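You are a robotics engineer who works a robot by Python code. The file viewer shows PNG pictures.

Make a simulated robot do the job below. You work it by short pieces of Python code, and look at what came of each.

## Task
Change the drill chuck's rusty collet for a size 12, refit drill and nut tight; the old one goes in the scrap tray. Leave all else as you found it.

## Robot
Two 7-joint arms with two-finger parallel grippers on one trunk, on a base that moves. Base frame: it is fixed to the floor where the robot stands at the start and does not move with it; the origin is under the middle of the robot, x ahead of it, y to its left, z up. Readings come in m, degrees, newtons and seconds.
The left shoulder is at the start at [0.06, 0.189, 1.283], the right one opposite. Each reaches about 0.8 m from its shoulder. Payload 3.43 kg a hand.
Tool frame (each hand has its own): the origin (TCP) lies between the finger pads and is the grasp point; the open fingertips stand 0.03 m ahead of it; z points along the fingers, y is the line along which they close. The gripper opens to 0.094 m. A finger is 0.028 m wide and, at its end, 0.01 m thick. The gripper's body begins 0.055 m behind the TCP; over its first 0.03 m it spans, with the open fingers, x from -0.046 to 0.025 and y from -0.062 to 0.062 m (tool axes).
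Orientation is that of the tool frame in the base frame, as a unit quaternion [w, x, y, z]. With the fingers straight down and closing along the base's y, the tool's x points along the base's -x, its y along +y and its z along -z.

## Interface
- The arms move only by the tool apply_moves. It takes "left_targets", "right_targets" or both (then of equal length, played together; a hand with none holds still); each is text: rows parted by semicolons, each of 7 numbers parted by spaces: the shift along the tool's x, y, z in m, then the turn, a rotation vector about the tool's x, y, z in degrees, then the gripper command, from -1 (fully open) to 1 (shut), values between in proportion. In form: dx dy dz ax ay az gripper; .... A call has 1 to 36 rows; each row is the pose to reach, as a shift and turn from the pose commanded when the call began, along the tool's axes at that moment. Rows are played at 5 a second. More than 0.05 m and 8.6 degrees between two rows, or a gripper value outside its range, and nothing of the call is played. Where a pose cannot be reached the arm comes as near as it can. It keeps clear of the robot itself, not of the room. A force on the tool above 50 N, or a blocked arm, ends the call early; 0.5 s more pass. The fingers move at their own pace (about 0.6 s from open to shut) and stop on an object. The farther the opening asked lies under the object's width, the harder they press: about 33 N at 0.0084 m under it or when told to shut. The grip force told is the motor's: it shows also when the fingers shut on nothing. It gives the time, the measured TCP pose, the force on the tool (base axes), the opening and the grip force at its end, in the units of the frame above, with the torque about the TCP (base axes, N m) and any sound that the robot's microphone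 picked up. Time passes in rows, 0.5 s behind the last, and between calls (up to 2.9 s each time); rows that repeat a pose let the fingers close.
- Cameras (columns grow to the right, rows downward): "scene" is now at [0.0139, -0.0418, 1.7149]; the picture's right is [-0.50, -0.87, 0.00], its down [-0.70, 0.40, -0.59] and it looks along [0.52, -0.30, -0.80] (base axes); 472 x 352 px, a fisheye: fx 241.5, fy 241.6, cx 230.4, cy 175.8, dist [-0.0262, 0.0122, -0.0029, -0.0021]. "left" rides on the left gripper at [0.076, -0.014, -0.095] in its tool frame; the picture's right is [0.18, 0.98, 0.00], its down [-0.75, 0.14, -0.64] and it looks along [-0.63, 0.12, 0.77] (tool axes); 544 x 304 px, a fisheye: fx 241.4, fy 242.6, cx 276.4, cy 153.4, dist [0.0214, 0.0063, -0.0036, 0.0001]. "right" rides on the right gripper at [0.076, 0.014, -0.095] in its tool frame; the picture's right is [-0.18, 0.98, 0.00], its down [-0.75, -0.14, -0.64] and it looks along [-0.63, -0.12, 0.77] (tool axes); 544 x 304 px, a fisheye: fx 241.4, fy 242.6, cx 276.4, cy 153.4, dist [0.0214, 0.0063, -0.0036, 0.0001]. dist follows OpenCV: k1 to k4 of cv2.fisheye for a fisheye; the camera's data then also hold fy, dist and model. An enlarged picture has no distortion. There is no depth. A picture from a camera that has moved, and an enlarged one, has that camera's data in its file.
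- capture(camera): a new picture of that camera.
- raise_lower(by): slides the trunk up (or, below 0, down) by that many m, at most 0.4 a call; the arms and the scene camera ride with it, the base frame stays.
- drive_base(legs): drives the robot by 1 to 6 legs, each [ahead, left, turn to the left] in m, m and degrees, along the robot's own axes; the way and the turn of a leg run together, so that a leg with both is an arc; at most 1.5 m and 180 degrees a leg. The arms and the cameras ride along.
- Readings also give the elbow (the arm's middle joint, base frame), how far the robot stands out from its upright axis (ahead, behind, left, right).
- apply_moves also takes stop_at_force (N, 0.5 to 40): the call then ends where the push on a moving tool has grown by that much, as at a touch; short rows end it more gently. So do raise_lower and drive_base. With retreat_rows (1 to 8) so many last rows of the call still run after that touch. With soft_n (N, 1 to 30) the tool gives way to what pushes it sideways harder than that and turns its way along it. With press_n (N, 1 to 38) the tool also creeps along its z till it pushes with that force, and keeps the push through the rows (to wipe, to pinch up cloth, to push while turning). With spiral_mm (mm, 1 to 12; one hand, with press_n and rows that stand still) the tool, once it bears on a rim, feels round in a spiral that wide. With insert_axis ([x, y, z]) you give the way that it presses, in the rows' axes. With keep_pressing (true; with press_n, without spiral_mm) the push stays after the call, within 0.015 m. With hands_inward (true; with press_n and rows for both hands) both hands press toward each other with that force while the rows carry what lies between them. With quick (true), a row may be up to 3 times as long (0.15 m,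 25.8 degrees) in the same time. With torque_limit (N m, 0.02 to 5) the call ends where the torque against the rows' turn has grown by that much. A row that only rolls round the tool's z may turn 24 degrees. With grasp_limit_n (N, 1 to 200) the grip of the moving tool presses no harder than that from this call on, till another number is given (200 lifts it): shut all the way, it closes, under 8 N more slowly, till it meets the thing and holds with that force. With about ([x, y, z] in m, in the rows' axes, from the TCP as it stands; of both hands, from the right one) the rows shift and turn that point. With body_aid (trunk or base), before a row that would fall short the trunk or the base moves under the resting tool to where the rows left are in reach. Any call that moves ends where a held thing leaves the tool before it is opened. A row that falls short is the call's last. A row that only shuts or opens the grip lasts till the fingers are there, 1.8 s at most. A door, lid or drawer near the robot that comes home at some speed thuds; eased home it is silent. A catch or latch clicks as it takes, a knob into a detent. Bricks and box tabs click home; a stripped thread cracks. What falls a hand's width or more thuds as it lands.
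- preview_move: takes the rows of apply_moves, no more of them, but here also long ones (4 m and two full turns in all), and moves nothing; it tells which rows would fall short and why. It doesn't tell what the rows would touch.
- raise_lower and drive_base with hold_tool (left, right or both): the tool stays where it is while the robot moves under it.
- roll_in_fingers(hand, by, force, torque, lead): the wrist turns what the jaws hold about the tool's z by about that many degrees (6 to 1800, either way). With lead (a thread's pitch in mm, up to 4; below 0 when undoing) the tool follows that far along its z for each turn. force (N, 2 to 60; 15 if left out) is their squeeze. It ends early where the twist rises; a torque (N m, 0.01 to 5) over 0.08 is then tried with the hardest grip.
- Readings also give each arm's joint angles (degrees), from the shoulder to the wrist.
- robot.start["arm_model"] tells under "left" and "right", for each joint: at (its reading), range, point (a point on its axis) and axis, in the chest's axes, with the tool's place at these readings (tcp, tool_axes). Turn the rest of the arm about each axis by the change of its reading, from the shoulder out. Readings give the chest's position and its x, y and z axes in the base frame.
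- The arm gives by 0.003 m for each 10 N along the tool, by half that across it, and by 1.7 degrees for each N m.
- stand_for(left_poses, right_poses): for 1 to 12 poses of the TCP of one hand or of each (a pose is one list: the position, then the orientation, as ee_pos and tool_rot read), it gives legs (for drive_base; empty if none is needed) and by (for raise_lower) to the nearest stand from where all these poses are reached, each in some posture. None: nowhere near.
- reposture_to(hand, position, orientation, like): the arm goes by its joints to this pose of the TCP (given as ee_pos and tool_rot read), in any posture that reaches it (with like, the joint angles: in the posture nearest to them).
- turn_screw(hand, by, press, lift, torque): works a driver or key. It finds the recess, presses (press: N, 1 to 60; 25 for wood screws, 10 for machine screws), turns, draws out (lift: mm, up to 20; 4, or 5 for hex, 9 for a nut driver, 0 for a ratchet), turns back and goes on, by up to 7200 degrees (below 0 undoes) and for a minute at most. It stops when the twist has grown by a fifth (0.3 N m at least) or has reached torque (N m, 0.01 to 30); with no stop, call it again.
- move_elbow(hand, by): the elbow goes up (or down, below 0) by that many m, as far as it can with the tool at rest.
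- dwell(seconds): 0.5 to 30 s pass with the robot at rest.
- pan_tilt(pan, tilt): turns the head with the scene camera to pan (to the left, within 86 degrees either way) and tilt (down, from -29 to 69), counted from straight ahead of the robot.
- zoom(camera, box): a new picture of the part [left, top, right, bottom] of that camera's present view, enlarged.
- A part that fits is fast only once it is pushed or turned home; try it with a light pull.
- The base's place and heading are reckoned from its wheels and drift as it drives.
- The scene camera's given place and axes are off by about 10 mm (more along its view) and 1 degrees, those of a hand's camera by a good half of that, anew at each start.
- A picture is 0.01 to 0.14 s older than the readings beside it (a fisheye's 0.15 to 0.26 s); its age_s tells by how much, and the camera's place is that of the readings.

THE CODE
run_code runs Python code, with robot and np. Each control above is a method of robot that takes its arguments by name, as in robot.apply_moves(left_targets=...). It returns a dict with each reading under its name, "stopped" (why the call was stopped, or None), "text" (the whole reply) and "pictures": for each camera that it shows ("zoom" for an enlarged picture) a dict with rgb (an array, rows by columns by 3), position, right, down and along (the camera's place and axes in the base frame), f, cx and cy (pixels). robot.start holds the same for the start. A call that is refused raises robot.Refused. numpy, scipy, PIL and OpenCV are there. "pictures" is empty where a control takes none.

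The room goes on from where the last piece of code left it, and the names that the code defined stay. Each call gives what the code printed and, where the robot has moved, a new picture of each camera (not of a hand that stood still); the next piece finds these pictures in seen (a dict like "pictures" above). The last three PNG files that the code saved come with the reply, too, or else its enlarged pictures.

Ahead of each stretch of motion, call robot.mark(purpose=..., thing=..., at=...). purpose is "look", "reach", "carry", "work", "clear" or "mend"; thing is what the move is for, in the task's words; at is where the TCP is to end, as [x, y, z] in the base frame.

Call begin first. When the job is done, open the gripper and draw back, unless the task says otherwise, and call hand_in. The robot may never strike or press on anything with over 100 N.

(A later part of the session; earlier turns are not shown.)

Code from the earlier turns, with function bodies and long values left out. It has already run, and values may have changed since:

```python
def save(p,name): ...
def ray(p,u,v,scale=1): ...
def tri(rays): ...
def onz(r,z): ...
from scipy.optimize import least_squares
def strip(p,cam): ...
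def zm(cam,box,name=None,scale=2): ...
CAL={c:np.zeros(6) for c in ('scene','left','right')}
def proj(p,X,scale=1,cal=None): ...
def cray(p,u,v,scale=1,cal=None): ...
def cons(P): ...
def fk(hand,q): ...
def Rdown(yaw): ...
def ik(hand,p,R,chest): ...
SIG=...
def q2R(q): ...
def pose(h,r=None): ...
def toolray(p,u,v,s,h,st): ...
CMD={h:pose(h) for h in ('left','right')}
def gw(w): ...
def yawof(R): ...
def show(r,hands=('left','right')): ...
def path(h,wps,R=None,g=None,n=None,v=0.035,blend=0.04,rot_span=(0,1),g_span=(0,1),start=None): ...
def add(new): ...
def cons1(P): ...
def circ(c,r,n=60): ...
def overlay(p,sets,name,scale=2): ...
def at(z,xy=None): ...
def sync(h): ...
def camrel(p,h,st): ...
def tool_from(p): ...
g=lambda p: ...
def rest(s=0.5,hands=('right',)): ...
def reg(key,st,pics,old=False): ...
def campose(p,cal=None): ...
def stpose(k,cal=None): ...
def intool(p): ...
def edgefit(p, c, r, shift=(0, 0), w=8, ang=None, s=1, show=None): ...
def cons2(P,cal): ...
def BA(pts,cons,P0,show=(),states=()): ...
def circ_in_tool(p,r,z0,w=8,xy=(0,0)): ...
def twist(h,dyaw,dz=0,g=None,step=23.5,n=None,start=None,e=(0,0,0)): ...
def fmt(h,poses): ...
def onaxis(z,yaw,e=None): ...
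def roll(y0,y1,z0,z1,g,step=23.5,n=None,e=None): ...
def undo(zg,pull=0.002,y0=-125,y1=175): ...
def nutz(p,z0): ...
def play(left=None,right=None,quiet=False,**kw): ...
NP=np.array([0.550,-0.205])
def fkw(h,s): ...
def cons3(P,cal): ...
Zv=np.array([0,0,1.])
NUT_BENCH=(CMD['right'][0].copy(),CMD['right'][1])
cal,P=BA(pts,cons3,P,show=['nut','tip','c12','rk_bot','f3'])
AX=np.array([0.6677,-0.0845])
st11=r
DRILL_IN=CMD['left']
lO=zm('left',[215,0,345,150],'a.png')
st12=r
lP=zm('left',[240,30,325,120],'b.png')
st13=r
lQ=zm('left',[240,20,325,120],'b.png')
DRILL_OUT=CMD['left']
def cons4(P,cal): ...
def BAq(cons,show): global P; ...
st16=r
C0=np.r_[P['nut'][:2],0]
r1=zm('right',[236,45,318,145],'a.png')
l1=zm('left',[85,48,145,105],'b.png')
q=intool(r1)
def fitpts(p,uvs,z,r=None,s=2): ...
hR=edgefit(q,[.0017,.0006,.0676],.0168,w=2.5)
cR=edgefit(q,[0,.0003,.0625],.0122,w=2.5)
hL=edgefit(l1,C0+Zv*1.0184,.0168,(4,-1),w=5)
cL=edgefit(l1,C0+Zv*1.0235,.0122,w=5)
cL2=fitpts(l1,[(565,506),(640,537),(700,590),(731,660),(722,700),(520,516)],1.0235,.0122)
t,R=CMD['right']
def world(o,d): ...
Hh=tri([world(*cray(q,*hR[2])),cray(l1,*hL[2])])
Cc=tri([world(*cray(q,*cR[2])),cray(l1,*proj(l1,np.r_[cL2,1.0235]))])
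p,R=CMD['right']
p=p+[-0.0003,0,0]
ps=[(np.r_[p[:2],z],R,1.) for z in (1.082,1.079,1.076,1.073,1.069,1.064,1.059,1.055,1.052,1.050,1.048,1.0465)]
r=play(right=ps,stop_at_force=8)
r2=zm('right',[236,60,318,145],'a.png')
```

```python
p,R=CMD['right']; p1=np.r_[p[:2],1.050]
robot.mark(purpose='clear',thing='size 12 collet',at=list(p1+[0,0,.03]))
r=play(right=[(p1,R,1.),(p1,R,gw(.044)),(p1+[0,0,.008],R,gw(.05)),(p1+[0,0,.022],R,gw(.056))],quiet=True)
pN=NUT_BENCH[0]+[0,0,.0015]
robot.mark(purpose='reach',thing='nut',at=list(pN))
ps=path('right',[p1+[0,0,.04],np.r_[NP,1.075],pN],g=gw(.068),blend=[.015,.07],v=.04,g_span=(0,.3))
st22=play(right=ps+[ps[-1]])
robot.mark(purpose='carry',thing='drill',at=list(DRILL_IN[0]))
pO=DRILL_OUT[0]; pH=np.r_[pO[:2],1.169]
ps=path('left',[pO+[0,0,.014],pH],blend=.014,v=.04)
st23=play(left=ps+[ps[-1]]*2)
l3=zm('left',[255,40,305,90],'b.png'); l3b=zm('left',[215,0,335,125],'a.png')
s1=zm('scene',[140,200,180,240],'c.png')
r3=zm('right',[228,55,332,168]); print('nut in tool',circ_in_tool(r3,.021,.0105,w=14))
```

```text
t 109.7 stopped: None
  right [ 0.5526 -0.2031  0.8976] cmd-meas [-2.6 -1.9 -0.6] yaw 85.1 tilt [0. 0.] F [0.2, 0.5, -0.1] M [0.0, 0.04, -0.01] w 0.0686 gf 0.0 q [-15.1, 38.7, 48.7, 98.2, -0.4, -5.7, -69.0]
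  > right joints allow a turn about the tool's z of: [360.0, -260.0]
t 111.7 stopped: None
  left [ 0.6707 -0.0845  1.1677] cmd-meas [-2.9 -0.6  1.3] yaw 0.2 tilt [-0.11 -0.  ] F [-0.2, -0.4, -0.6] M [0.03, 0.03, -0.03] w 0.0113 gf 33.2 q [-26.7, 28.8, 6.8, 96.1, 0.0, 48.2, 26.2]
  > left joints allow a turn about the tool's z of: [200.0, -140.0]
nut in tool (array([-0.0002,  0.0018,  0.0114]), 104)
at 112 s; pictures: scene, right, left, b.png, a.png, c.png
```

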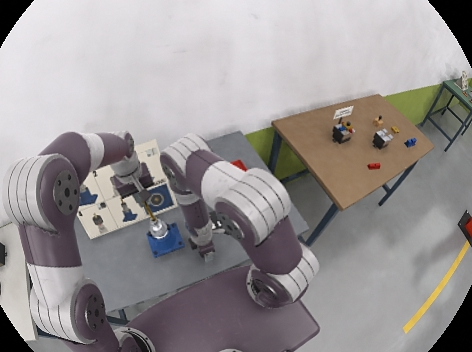

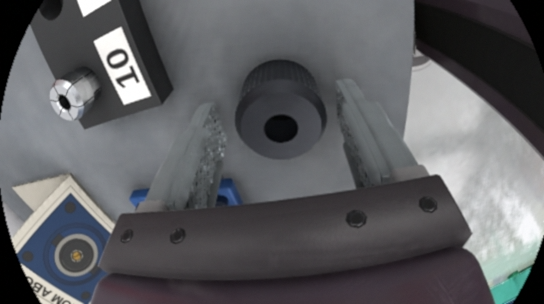

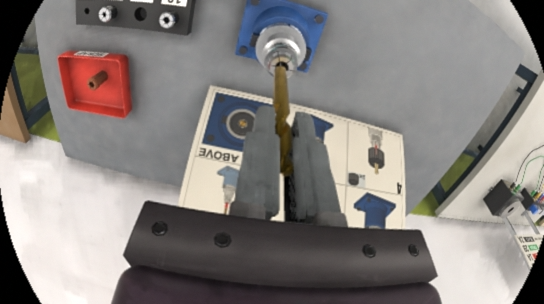

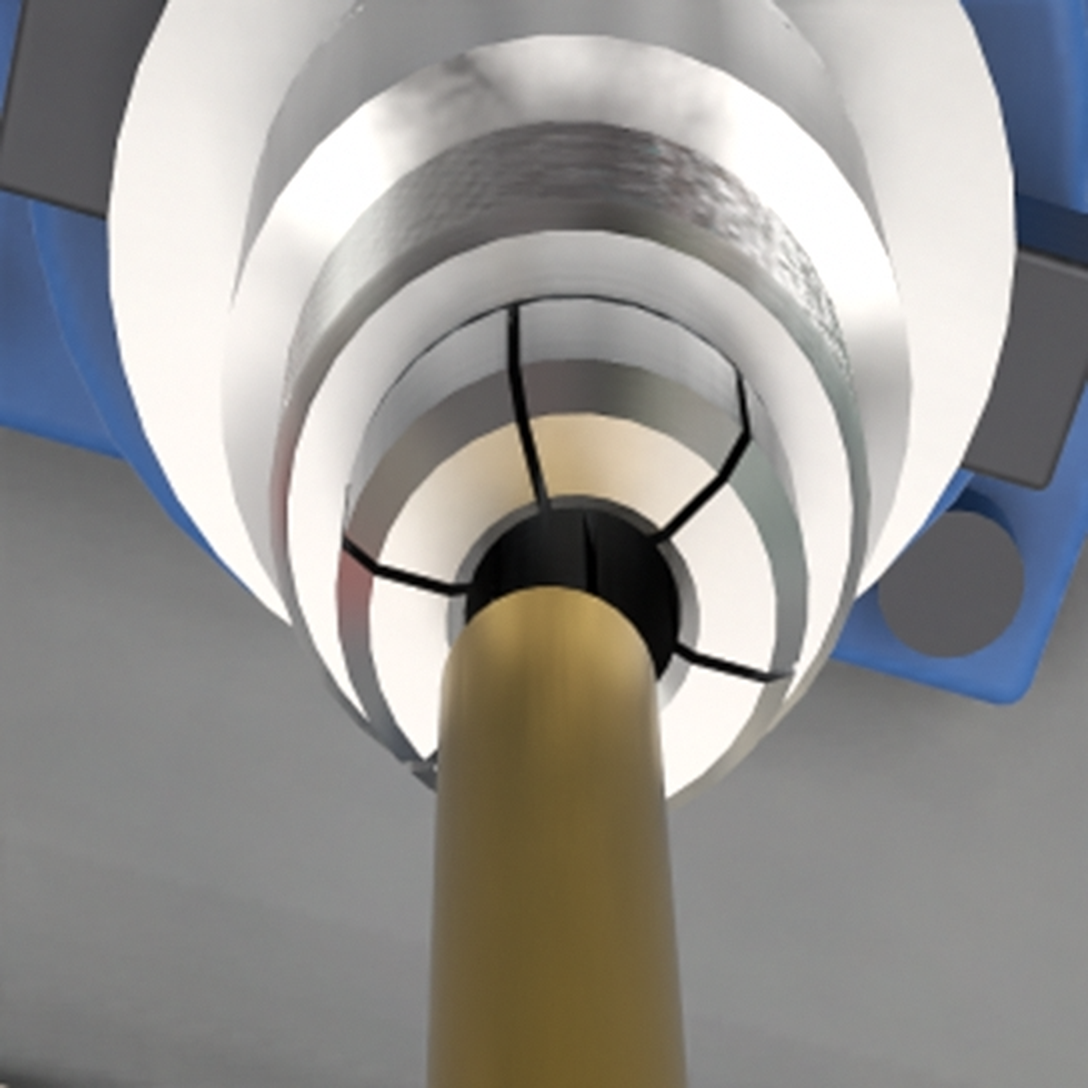

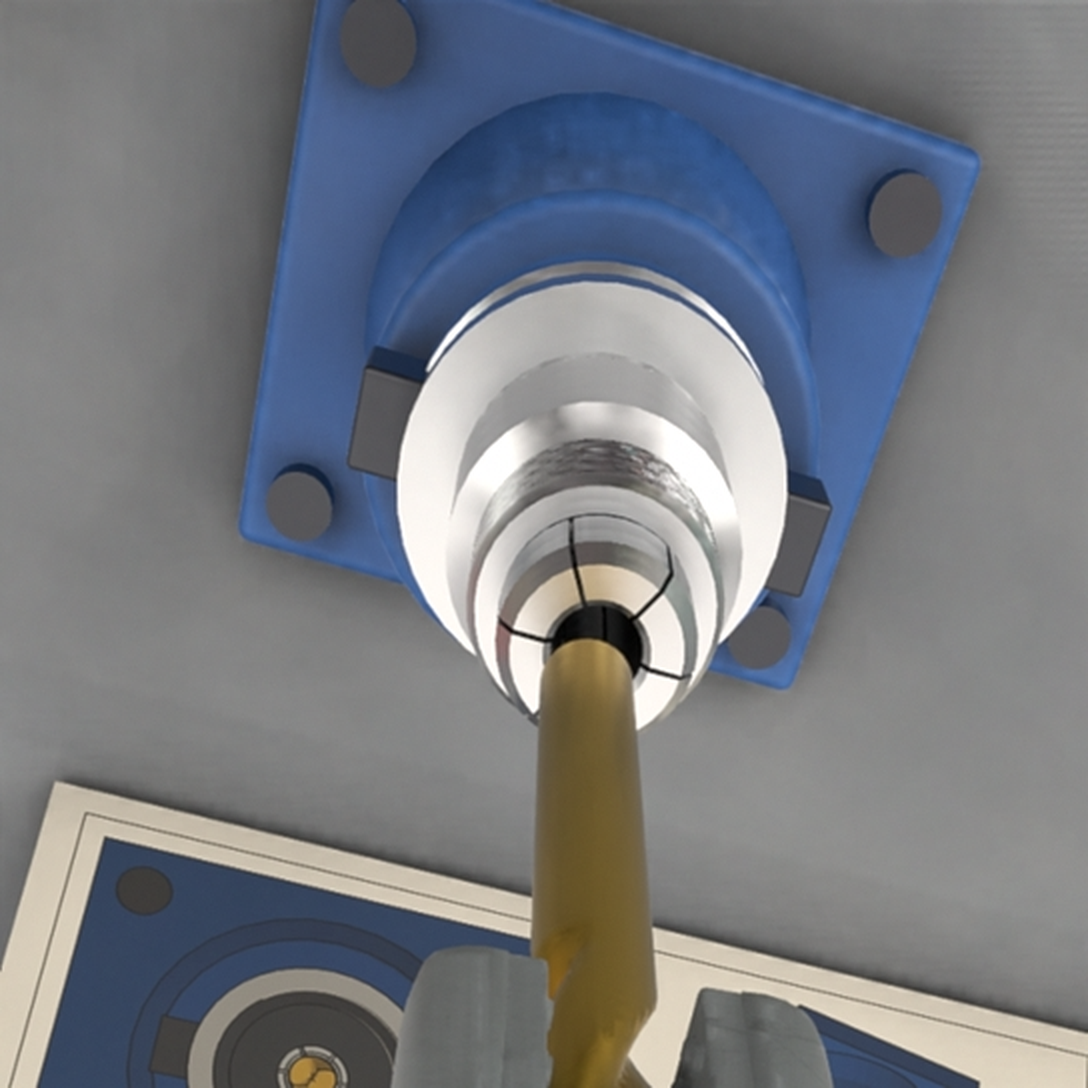

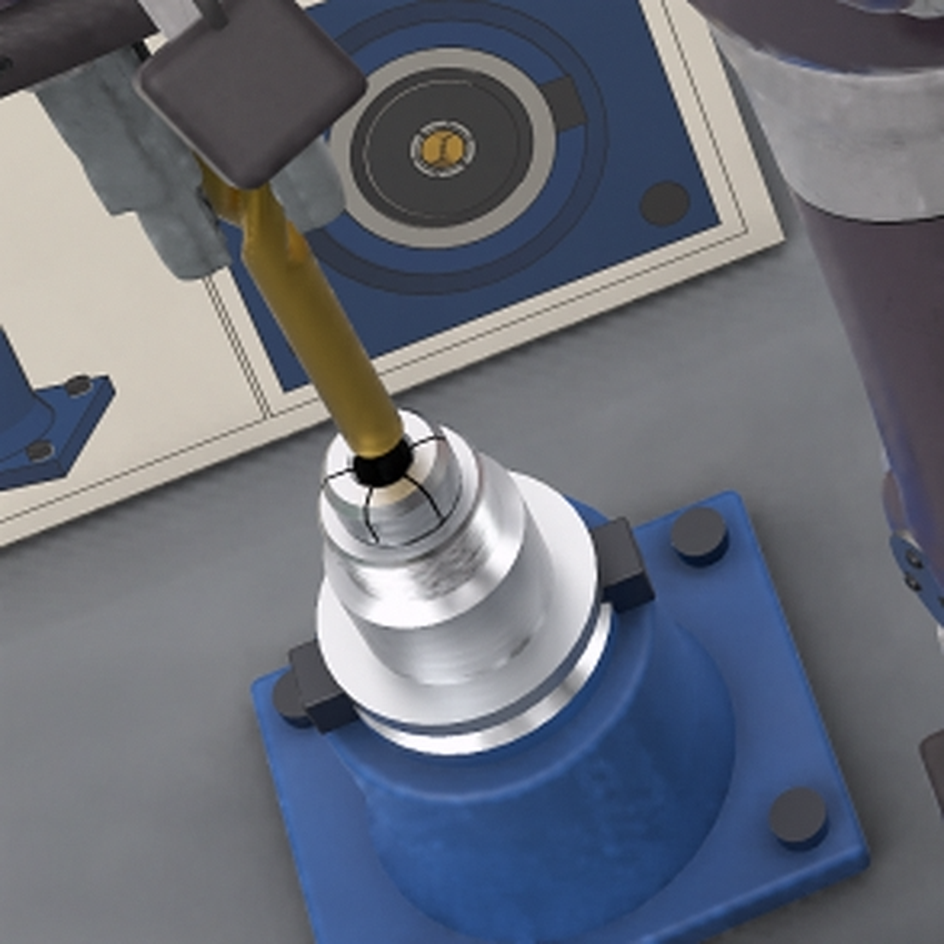

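```python
def coltop(p,z,uv=None,w=5):
    q=intool(p); sh=(0,0) if uv is None else np.array(uv)/2-proj(q,np.array([0,0,z])); c,rr,u,n=edgefit(q,[0,0,z],.0115,sh,w=w); return c,round(rr,5),n
print('in  ',coltop(lO,.0626,(550,790)))
print('60mm',coltop(lP,.1226,(512,583)))
print('80mm',coltop(lQ,.1426,(510,574)))
print('now ',coltop(l3,.1366,(574,620),w=7))
for s in (st11,st12,st13,st23): a,B=fkw('left',s); print(a,np.degrees(B[:2,2]).round(2))
q=intool(l3)
for z in (.126,.129,.132): print('drill end',z,fitpts(q,[(552,585),(490,603),(615,603),(450,655),(652,655)],z,.006))
```

```text
in   (array([0.0008, 0.0004, 0.0626]), np.float64(0.0116), 60)
60mm (array([-0.0006,  0.    ,  0.1226]), np.float64(0.01165), 64)
80mm (array([-0.0021, -0.0002,  0.1426]), np.float64(0.01158), 60)
now  (array([0.0014, 0.0014, 0.1366]), np.float64(0.01161), 94)
[ 0.6652 -0.083   1.0984] [ 0.07 -0.02]
[ 0.663  -0.0806  1.1581] [ 0.22 -0.4 ]
[ 0.6625 -0.0817  1.1791] [ 0.07 -0.02]
[ 0.6655 -0.0832  1.1722] [ 0.16 -0.06]
drill end 0.126 [0.0011 0.0002]
drill end 0.129 [0.0001 0.0004]
drill end 0.132 [-0.0009  0.0006]
at 112 s; pictures: none, as the robot has not moved
```

```python
p,R=CMD['left']; p1=p+R@np.array([.0014,.0010,.004])
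ps=path('left',[p1],n=2)
st24=play(left=ps+[ps[-1]]*2); print(fkw('left',st24)[0])
l4=zm('left',[255,40,305,90],'b.png'); print(coltop(l4,.1326,(555,665),w=8))
s1=zm('scene',[140,200,180,240],'c.png')
```

```text
t 112.6 stopped: None
  left [ 0.6688 -0.0836  1.1644] cmd-meas [-2.4 -0.5  0.6] yaw 0.2 tilt [-0.11 -0.  ] F [-0.1, -0.1, -0.9] M [0.01, -0.01, 0.0] w 0.0113 gf 33.0 q [-26.6, 28.7, 7.1, 96.7, 0.0, 47.5, 26.1]
  > left joints allow a turn about the tool's z of: [190.0, -140.0]
[ 0.6637 -0.0815  1.1688]
(array([0.0009, 0.0007, 0.1326]), np.float64(0.01175), 28)
at 113 s; pictures: scene, b.png, c.png
```

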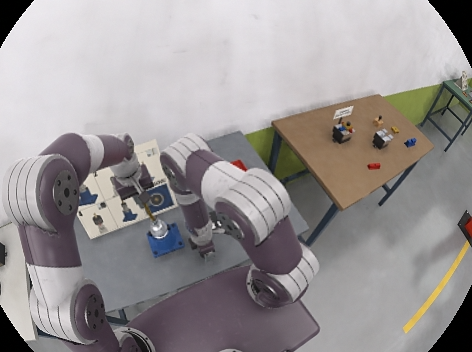

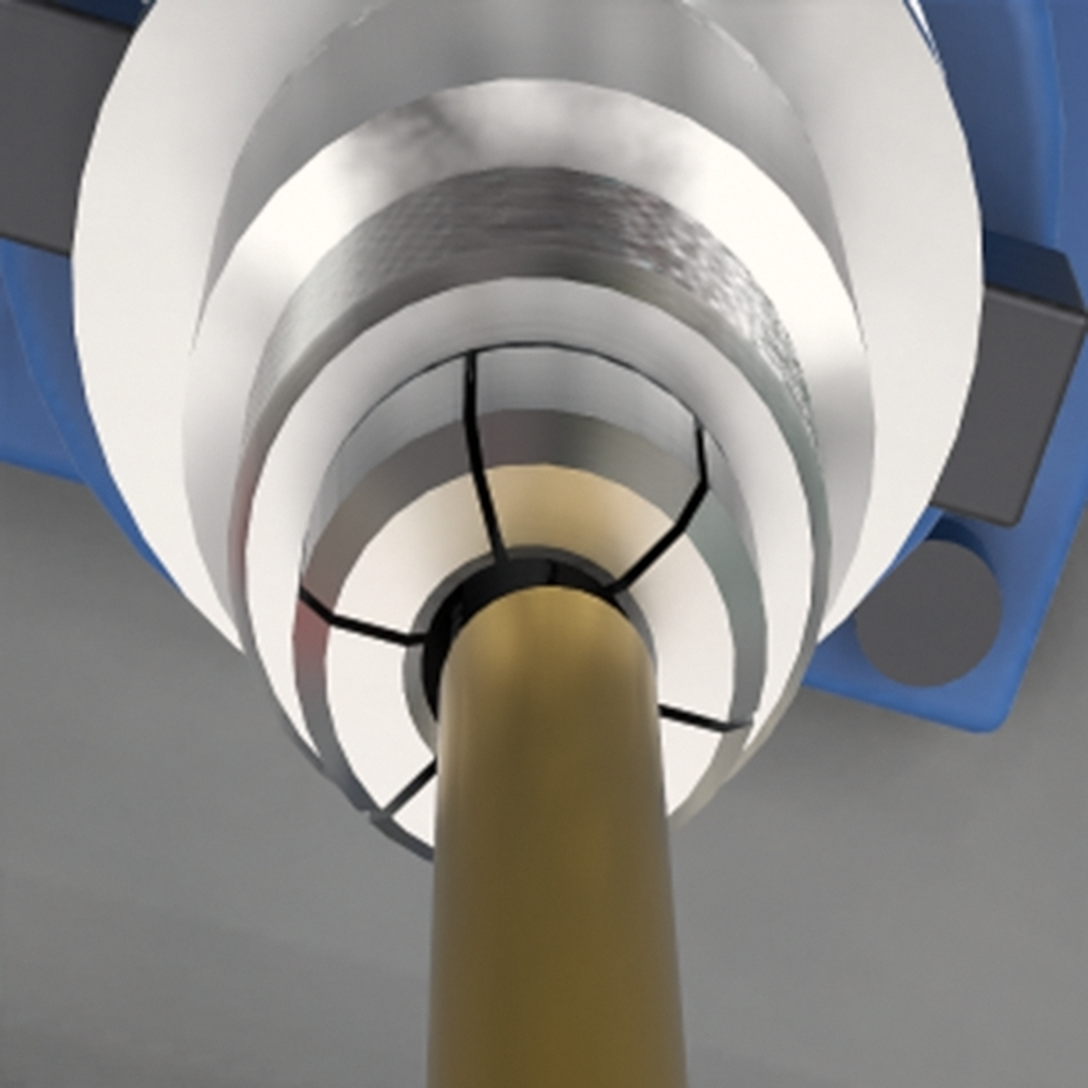

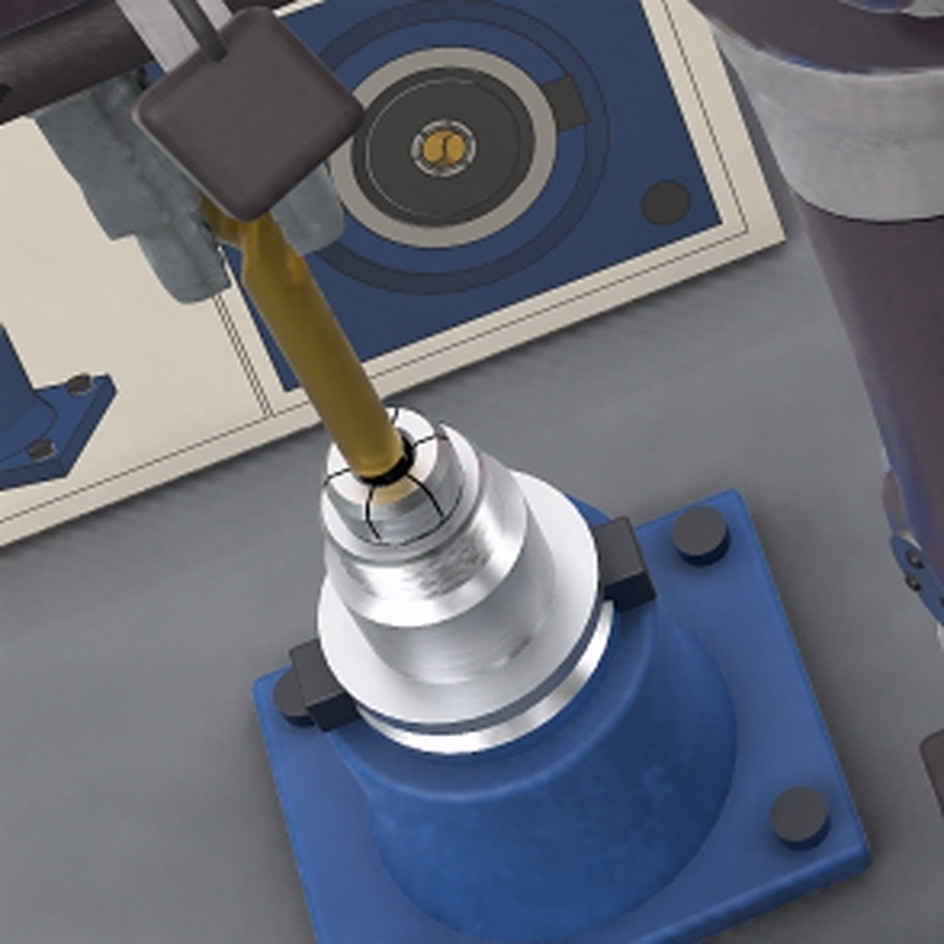

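```python
c=coltop(l4,.1326,(531,673),w=5); print(c)
p,R=CMD['left']; p1=p+R@np.array([0,-.0007,0])
ps=[(np.r_[p1[:2],z],R,1.) for z in (1.164,1.1625,1.161,1.1595,1.158,1.156,1.153,1.150)]
st25=play(left=ps,stop_at_force=7); print(fkw('left',st25)[0])
l5=zm('left',[255,40,305,95],'b.png')
s1=zm('scene',[140,200,180,240],'c.png')
```

```text
(array([-0.0004, -0.0007,  0.1326]), np.float64(0.01155), 94)
t 114.5 stopped: None
  left [ 0.6684 -0.0864  1.1502] cmd-meas [-2.   1.6 -0.2] yaw 0.1 tilt [0.23 0.11] F [1.8, 0.3, -0.1] M [0.08, -0.23, -0.01] w 0.0113 gf 33.2 q [-27.0, 29.4, 8.3, 97.3, -0.4, 44.8, 26.8]
  > left joints allow a turn about the tool's z of: [200.0, -140.0]
[ 0.6619 -0.0827  1.1542]
at 115 s; pictures: scene, left, b.png, c.png
```

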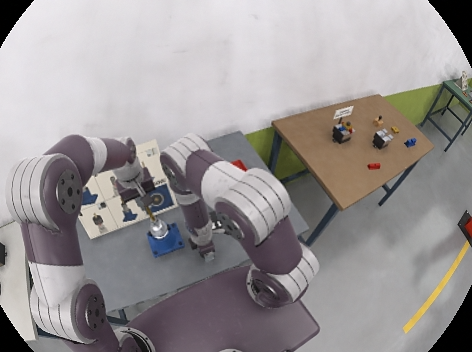

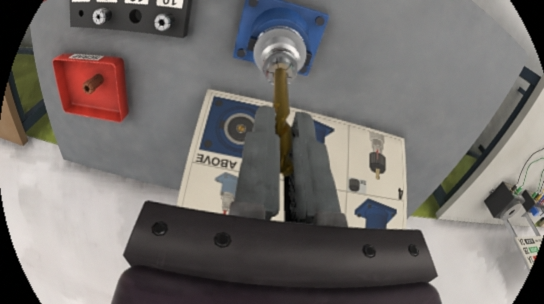

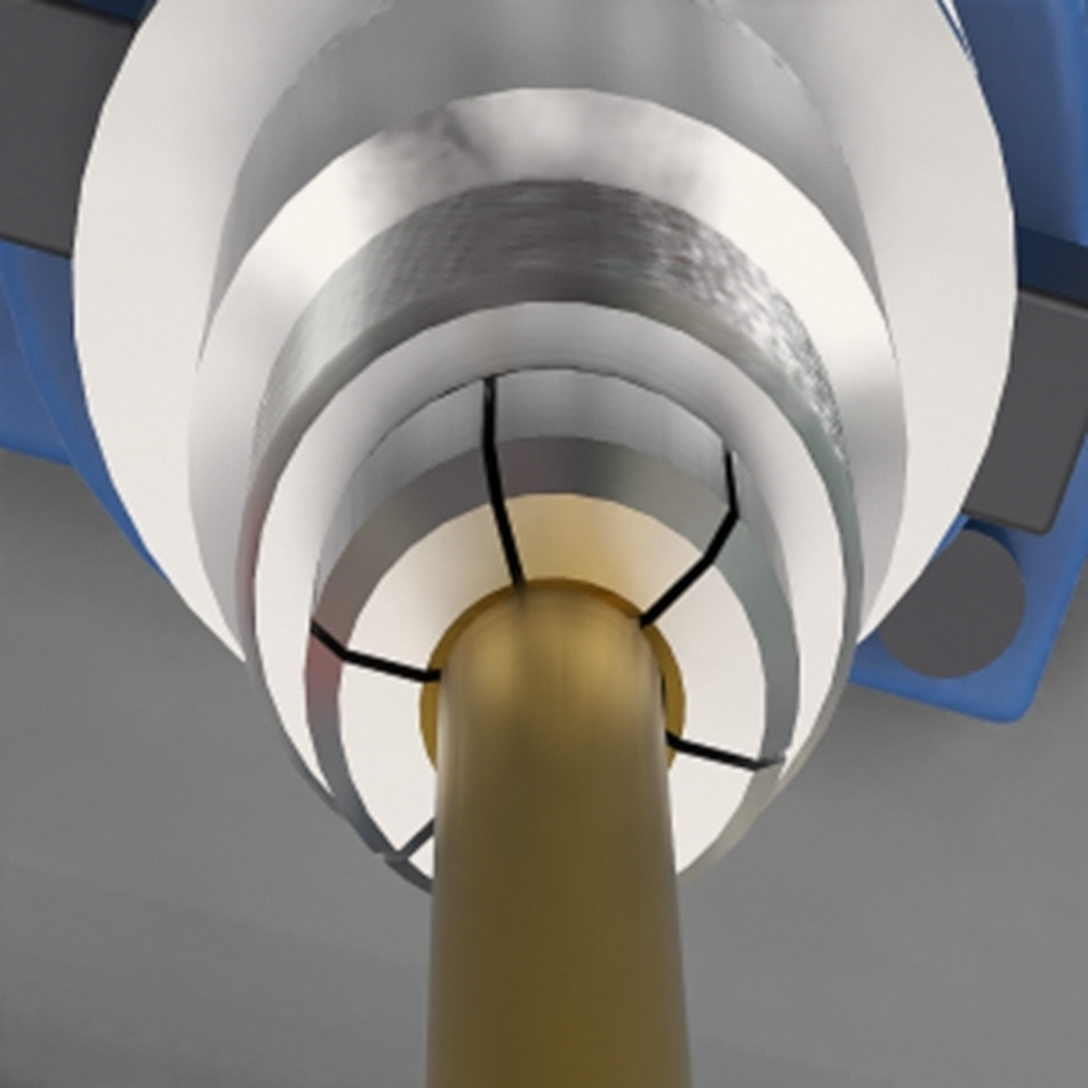

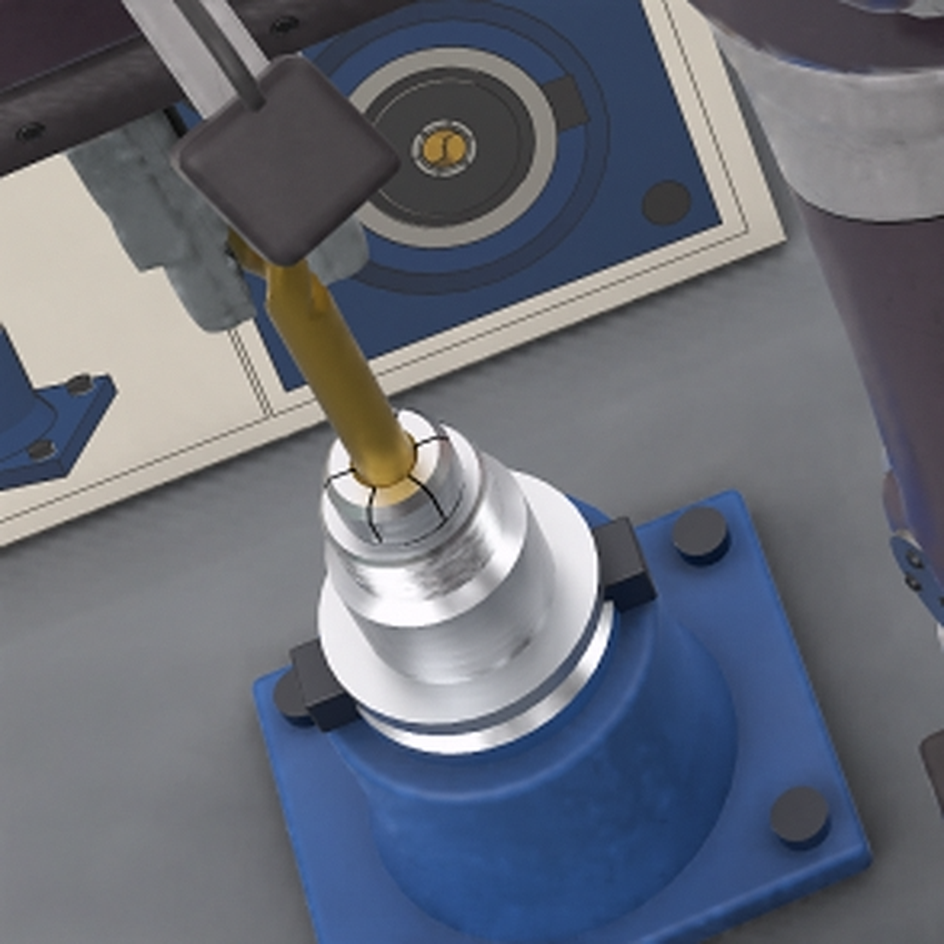

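```python
p,R=CMD['left']; zs=[1.146,1.141,1.136,1.131,1.126,1.121,1.116,1.111,1.106,1.101,1.098,1.096,1.094,1.092,1.091]
xy=lambda z: np.array([np.interp(z,[1.095,1.141,1.15],[.6677,.6672,p[0]]),np.interp(z,[1.095,1.15],[-.0843,p[1]])])
ps=[(np.r_[xy(z),z],R,1.) for z in zs]
st26=play(left=ps+[ps[-1]],stop_at_force=12); print(fkw('left',st26)[0],fkw('left',st11)[0])
l6=zm('left',[215,0,345,150],'a.png'); print(coltop(l6,.0626,(550,790),w=6))
```

```text
t 117.9 stopped: None
  left [ 0.6694 -0.0847  1.0944] cmd-meas [-1.7  0.4 -3.4] yaw 0.1 tilt [0.11 0.11] F [1.5, 2.1, 6.4] M [0.11, -0.08, 0.01] w 0.0113 gf 32.6 q [-26.9, 34.7, 11.7, 96.3, -0.3, 37.1, 26.7]
  > left joints allow a turn about the tool's z of: [200.0, -140.0]
[ 0.6644 -0.0835  1.099 ] [ 0.6652 -0.083   1.0984]
(array([0.0005, 0.0003, 0.0626]), np.float64(0.01159), 80)
at 118 s; pictures: scene, left, a.png
```

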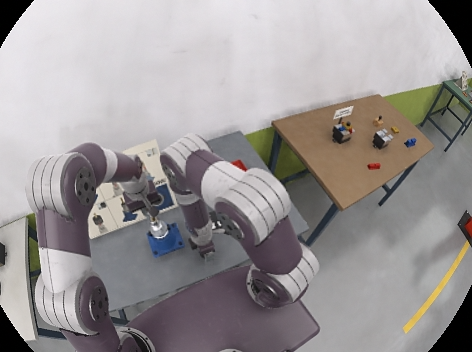

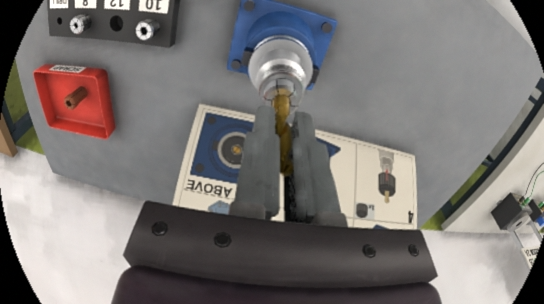

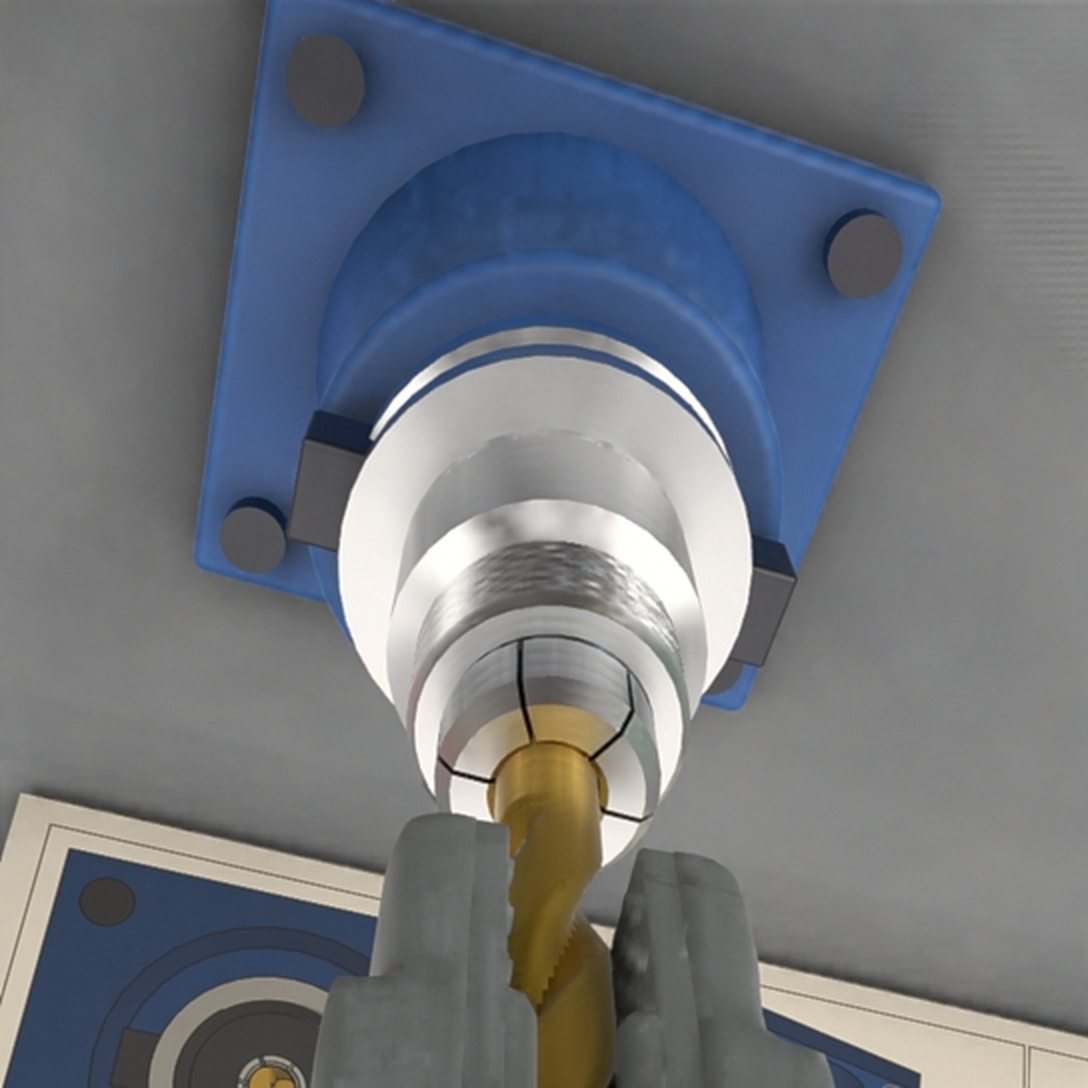

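```python
p,R=CMD['left']; p1=np.r_[p[:2],1.094]; LW2=np.array([0.60,0.17,1.22])
robot.mark(purpose='clear',thing='drill',at=list(LW2))
ps=[(p1,R,1.),(p1,R,gw(.034))]
ps+=path('left',[p1+[0,0,.09],LW2],g=-1,start=ps[-1],blend=.03,v=.042,g_span=(0,.6))
st27=play(left=ps)
p,R=CMD['right']; p1=p+R@np.array([0,.0013,.0008])
robot.mark(purpose='reach',thing='nut',at=list(p1))
r=play(right=[(p1,R,gw(.058))]*2+[(p1,R,1.)]*3)
r4=zm('right',[228,55,332,168]); NIT=circ_in_tool(r4,.021,.0105); print('nut in tool',NIT)
l7=zm('left',[60,45,150,125],'c.png'); l7b=zm('left',[115,12,190,85])
assert abs(r['right_grip_width']-.0495)<.002
robot.mark(purpose='carry',thing='nut',at=list(at(1.056)))
ps=path('right',[np.r_[p1[:2],1.165],at(1.178),at(1.160)],Rdown(185),blend=[.10,.014],v=.038,rot_span=(.08,.93))
for x in ps: print(x[0],np.linalg.norm(x[0][:2]-AX).round(3),(x[0][2]-.047).round(3))
pv=robot.preview_move(right_targets=fmt('right',ps)); print(pv['text'])
assert 'every row is in reach' in pv['text'] and all(x[0][2]-.047>1.112 for x in ps if np.linalg.norm(x[0][:2]-AX)<.06)
st28=play(right=ps+[ps[-1]]*2)
r5=zm('right',[215,0,345,168],'a.png'); l8=zm('left',[30,50,140,150],'b.png')
```

```text
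t 120.9 stopped: None
  left [0.6    0.1723 1.2203] cmd-meas [ 0.  -2.3 -0.3] yaw 0.1 tilt [-0.11 -0.11] F [0.0, 0.0, 0.4] M [0.0, 0.0, -0.02] w 0.0939 gf 0.1 q [12.3, 5.8, 10.1, 116.2, 0.1, 48.0, -12.9]
  > left joints allow a turn about the tool's z of: [160.0, -180.0]
t 122.3 stopped: None
  right [ 0.5507 -0.2051  0.8962] cmd-meas [-2.   0.2 -0. ] yaw 85.2 tilt [-0.08 -0.08] F [-0.1, -0.4, -1.4] M [0.02, -0.03, 0.01] w 0.0497 gf 33.1 q [-15.1, 38.9, 48.9, 98.1, -0.3, -6.0, -69.2]
  > right joints allow a turn about the tool's z of: [360.0, -260.0]
nut in tool (array([ 0.0001, -0.0001,  0.0098]), 100)
[ 0.5487 -0.2049  0.9078] 0.169 0.861
[ 0.5487 -0.2049  0.9311] 0.169 0.884
[ 0.5487 -0.2049  0.9602] 0.169 0.913
[ 0.5487 -0.2049  0.9893] 0.169 0.942
[ 0.5487 -0.2049  1.0184] 0.169 0.971
[ 0.5487 -0.2049  1.0475] 0.169 1.001
[ 0.549  -0.2046  1.0766] 0.169 1.03
[ 0.5518 -0.2018  1.1054] 0.165 1.058
[ 0.5592 -0.1942  1.1324] 0.154 1.085
[ 0.5726 -0.1807  1.1541] 0.135 1.107
[ 0.5909 -0.1622  1.167 ] 0.109 1.12
[ 0.611  -0.1419  1.1718] 0.081 1.125
[ 0.6314 -0.1212  1.174 ] 0.052 1.127
[ 0.6518 -0.1006  1.1763] 0.023 1.129
[ 0.6667 -0.0855  1.1714] 0.001 1.124
[ 0.6677 -0.0845  1.16  ] 0.0 1.113
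every row is in reach
t 126.0 stopped: None
  right [ 0.6675 -0.0865  1.1612] cmd-meas [ 0.2  2.  -1.2] yaw -175.1 tilt [-0.11 -0.  ] F [0.4, -0.7, -2.2] M [0.05, 0.0, 0.02] w 0.0497 gf 33.2 q [-26.4, 26.8, 11.7, 95.0, 0.0, 46.4, -157.8]
  > right joints allow a turn about the tool's z of: [330.0, -10.0]
at 126 s; pictures: scene, right, left, c.png, a.png, b.png
```

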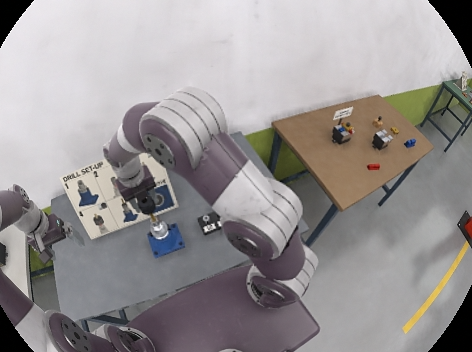

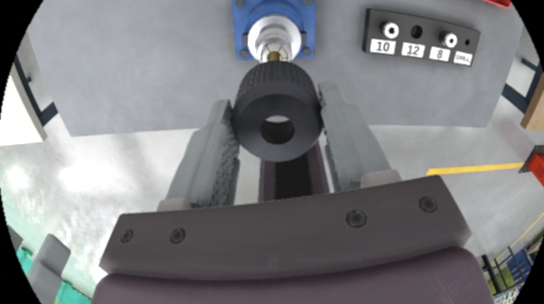

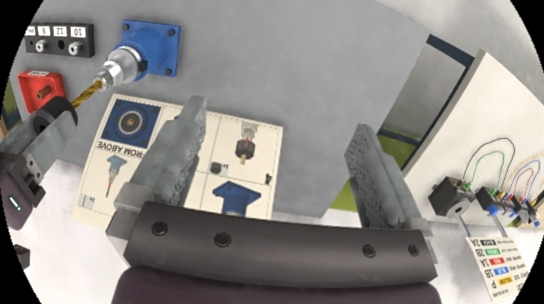

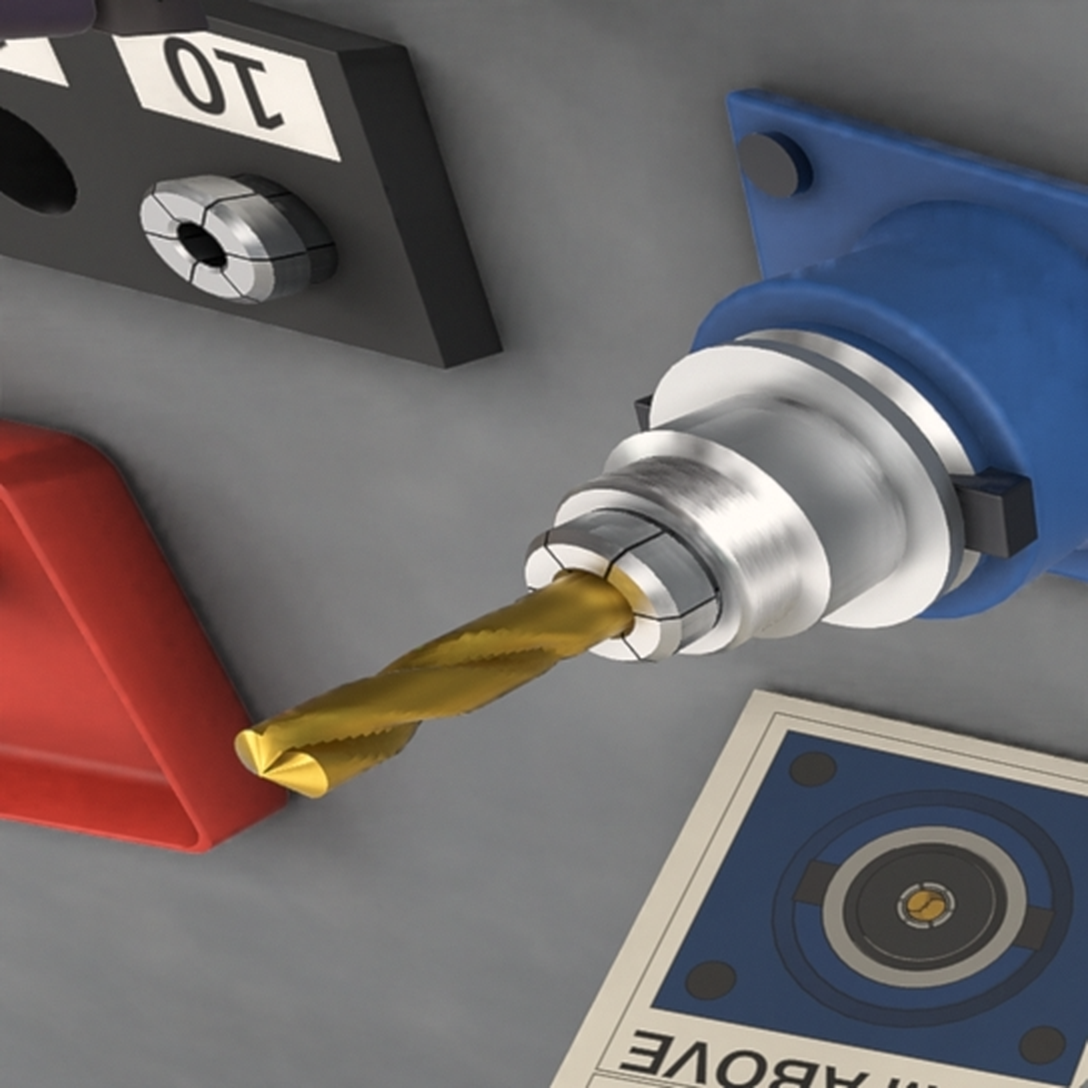

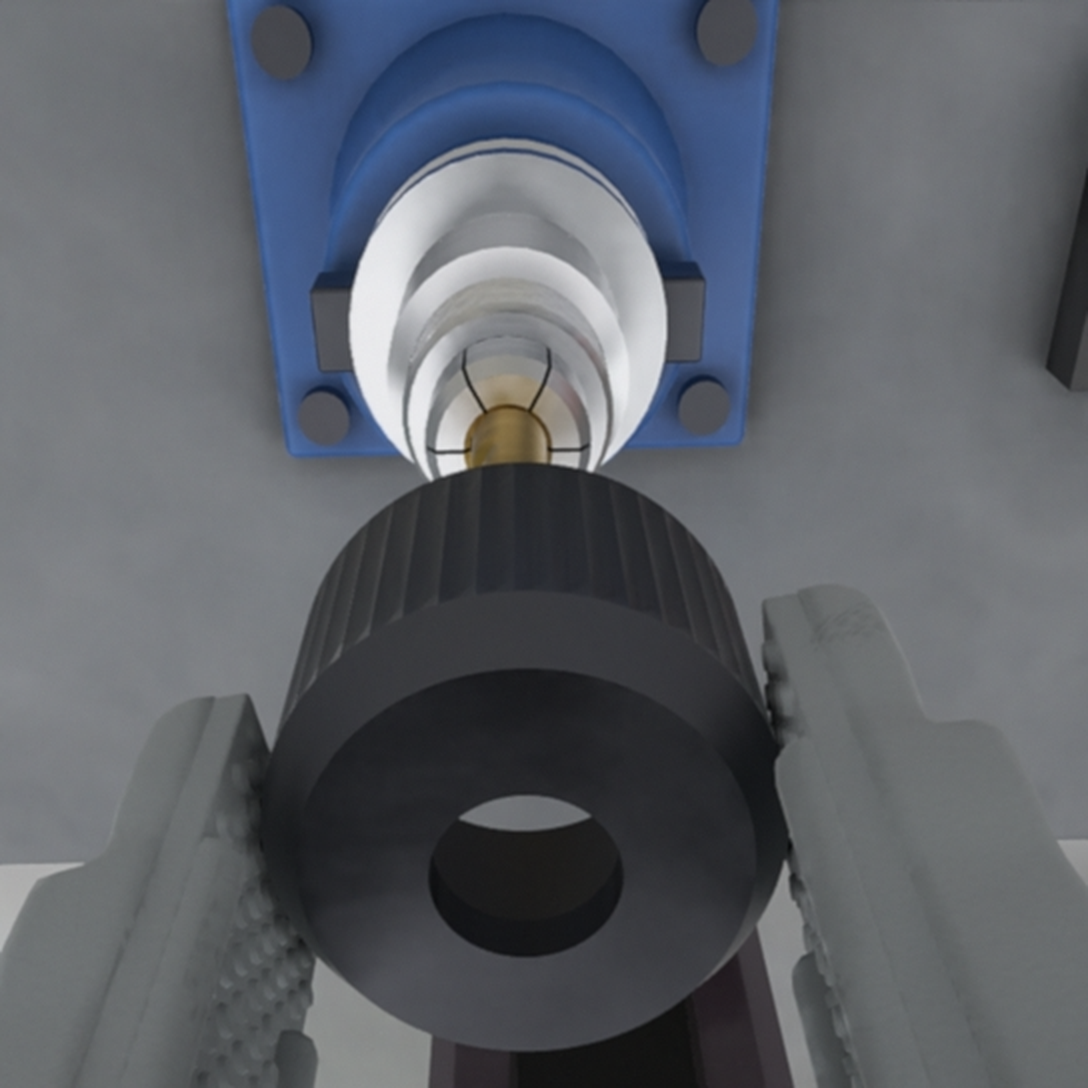

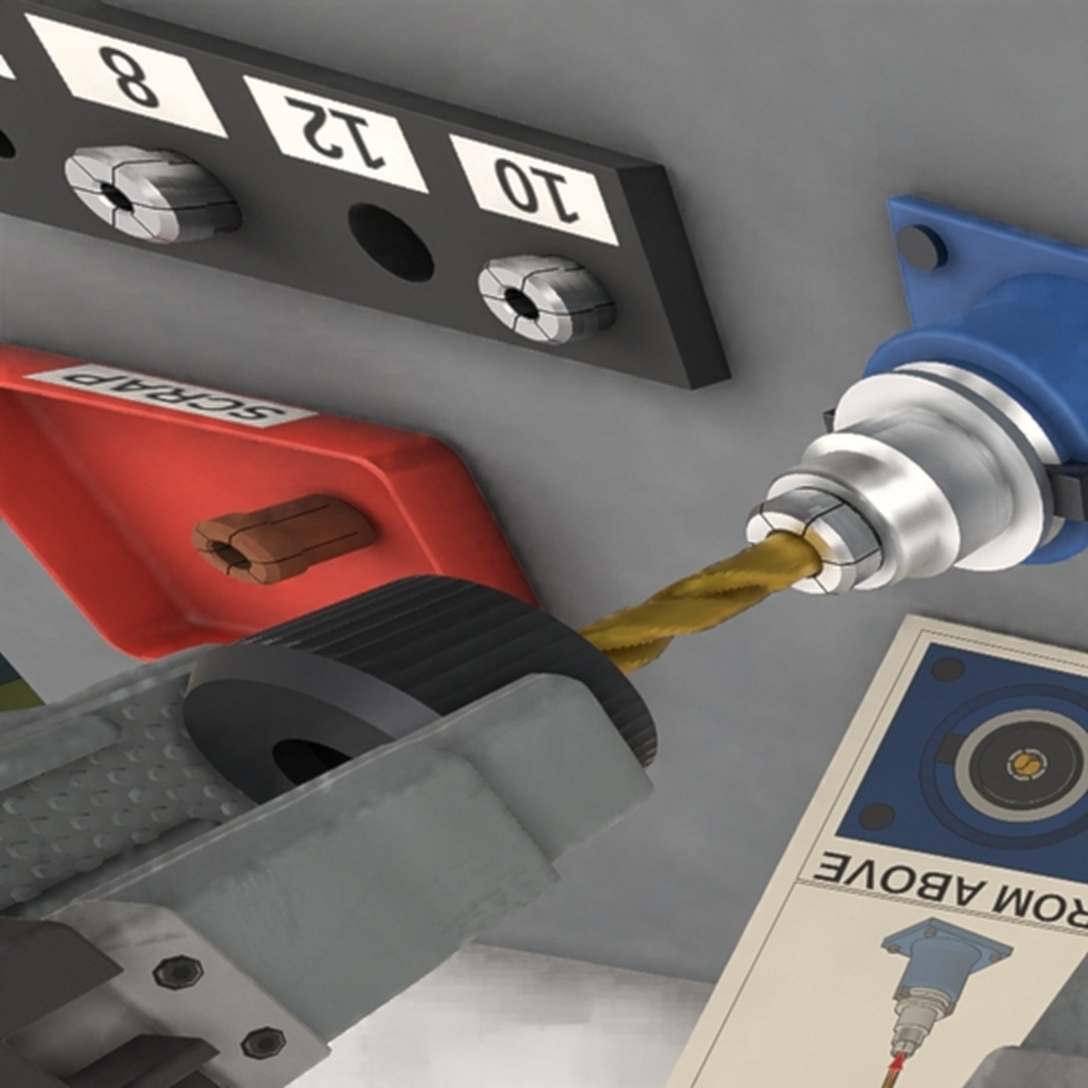

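```python
def locate(key,st,pics,obs):
    reg(key,st,pics); cal=dict(CAL)
    def f(x):
        cal[key]=x; r=[x/SIG[key]]
        for n,p,u,v in obs:
            o,d=cray(p,u,v,2,cal); w=P[n]-o; r.append(np.cross(w,d)/np.hypot(.0005*np.linalg.norm(w),.00015))
        return np.concatenate(r)
    s=least_squares(f,np.zeros(6),x_scale=1e-3); CAL[key]=s.x; t,R=stpose(key); print(key,t,np.degrees(R[:2,2]).round(2),'cost',round(s.cost,1)); return t,R
t,R=locate('R9',st28,[r5],[('bFL',r5,281,43),('bFR',r5,727,31),('bNL',r5,324,418),('bNR',r5,704,408),('key2',r5,313,291),('key1',r5,321,369),('key3',r5,703,280),('key4',r5,700,359),('col',r5,508,448)])
locate('L5',st27,[l7,l7b],[('bNR',l7,769,166),('c10',l7,203,244),('l10a',l7,342,161),('l10b',l7,305,61),('rk_bot',l7,405,46),('key1',l7,1003,499),('key2',l7,1007,556),('col',l7,592,601)])
print('drill tip',tri([cray(l7,263,770,2),(P['nut'],Zv)]))
print('nut in tool',circ_in_tool(r5,.021,.0098,w=4))
assert np.linalg.norm(t[:2]-AX)<.002
R=Rdown(185)
r=play(right=[(at(z),R,1.) for z in (1.153,1.142,1.132)],quiet=True)
ps=[(at(z),R,1.) for z in np.linspace(1.127,1.068,13)]
st29=play(right=ps+[ps[-1]],stop_at_force=6)
r6=zm('right',[208,0,345,168],'a.png'); l9=zm('left',[60,45,150,125],'b.png')
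```

```text
R9 [ 0.6671 -0.0865  1.1627] [-0.06  0.1 ] cost 10.2
L5 [0.5988 0.172  1.2186] [-0.11  0.05] cost 6.5
drill tip (array([ 0.6677, -0.0845,  1.1059]), [0.0001, 0.0001])
nut in tool (array([ 0.0002, -0.0001,  0.0097]), 101)
Traceback (most recent call last):
  File "code60", line 14, in <module>
    assert np.linalg.norm(t[:2]-AX)<.002
           ^^^^^^^^^^^^^^^^^^^^^^^^^^^^^
AssertionError
at 126 s; pictures: none, as the robot has not moved
```

```python
R=Rdown(185); off=np.array([0.0002,0.0011,0])
r=play(right=[(at(z)+off,R,1.) for z in (1.153,1.142,1.132)]); print(fkw('right',r)[0]-fkw('right',st28)[0])
ps=[(at(z)+off*np.interp(z,[1.068,1.127],[.5,1]),R,1.) for z in np.linspace(1.127,1.068,13)]
st29=play(right=ps+[ps[-1]],stop_at_force=6); print(fkw('right',st29)[0]-fkw('right',st28)[0])
r6=zm('right',[208,0,345,168],'a.png'); l9=zm('left',[60,45,150,125],'b.png')
```

```text
t 127.0 stopped: None
  right [ 0.6703 -0.0837  1.134 ] cmd-meas [-2.4  0.3 -2. ] yaw -175.1 tilt [-0.11 -0.  ] F [0.1, -0.5, -3.4] M [-0.04, 0.01, 0.01] w 0.0497 gf 32.6 q [-26.5, 29.5, 13.4, 94.4, 0.0, 42.5, -157.6]
  > right joints allow a turn about the tool's z of: [330.0, -10.0]
[ 0.0027  0.0021 -0.0277]
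t 130.0 stopped: None
  right [ 0.6688 -0.0828  1.0709] cmd-meas [-1.  -1.2 -2.9] yaw -175.1 tilt [-0.11 -0.  ] F [0.5, -0.9, -2.6] M [-0.05, 0.0, 0.01] w 0.0497 gf 33.0 q [-26.7, 35.7, 17.3, 93.0, 0.0, 33.8, -157.5]
  > right joints allow a turn about the tool's z of: [330.0, -10.0]
[ 0.0018  0.0033 -0.0914]
at 130 s; pictures: scene, right, a.png, b.png
```

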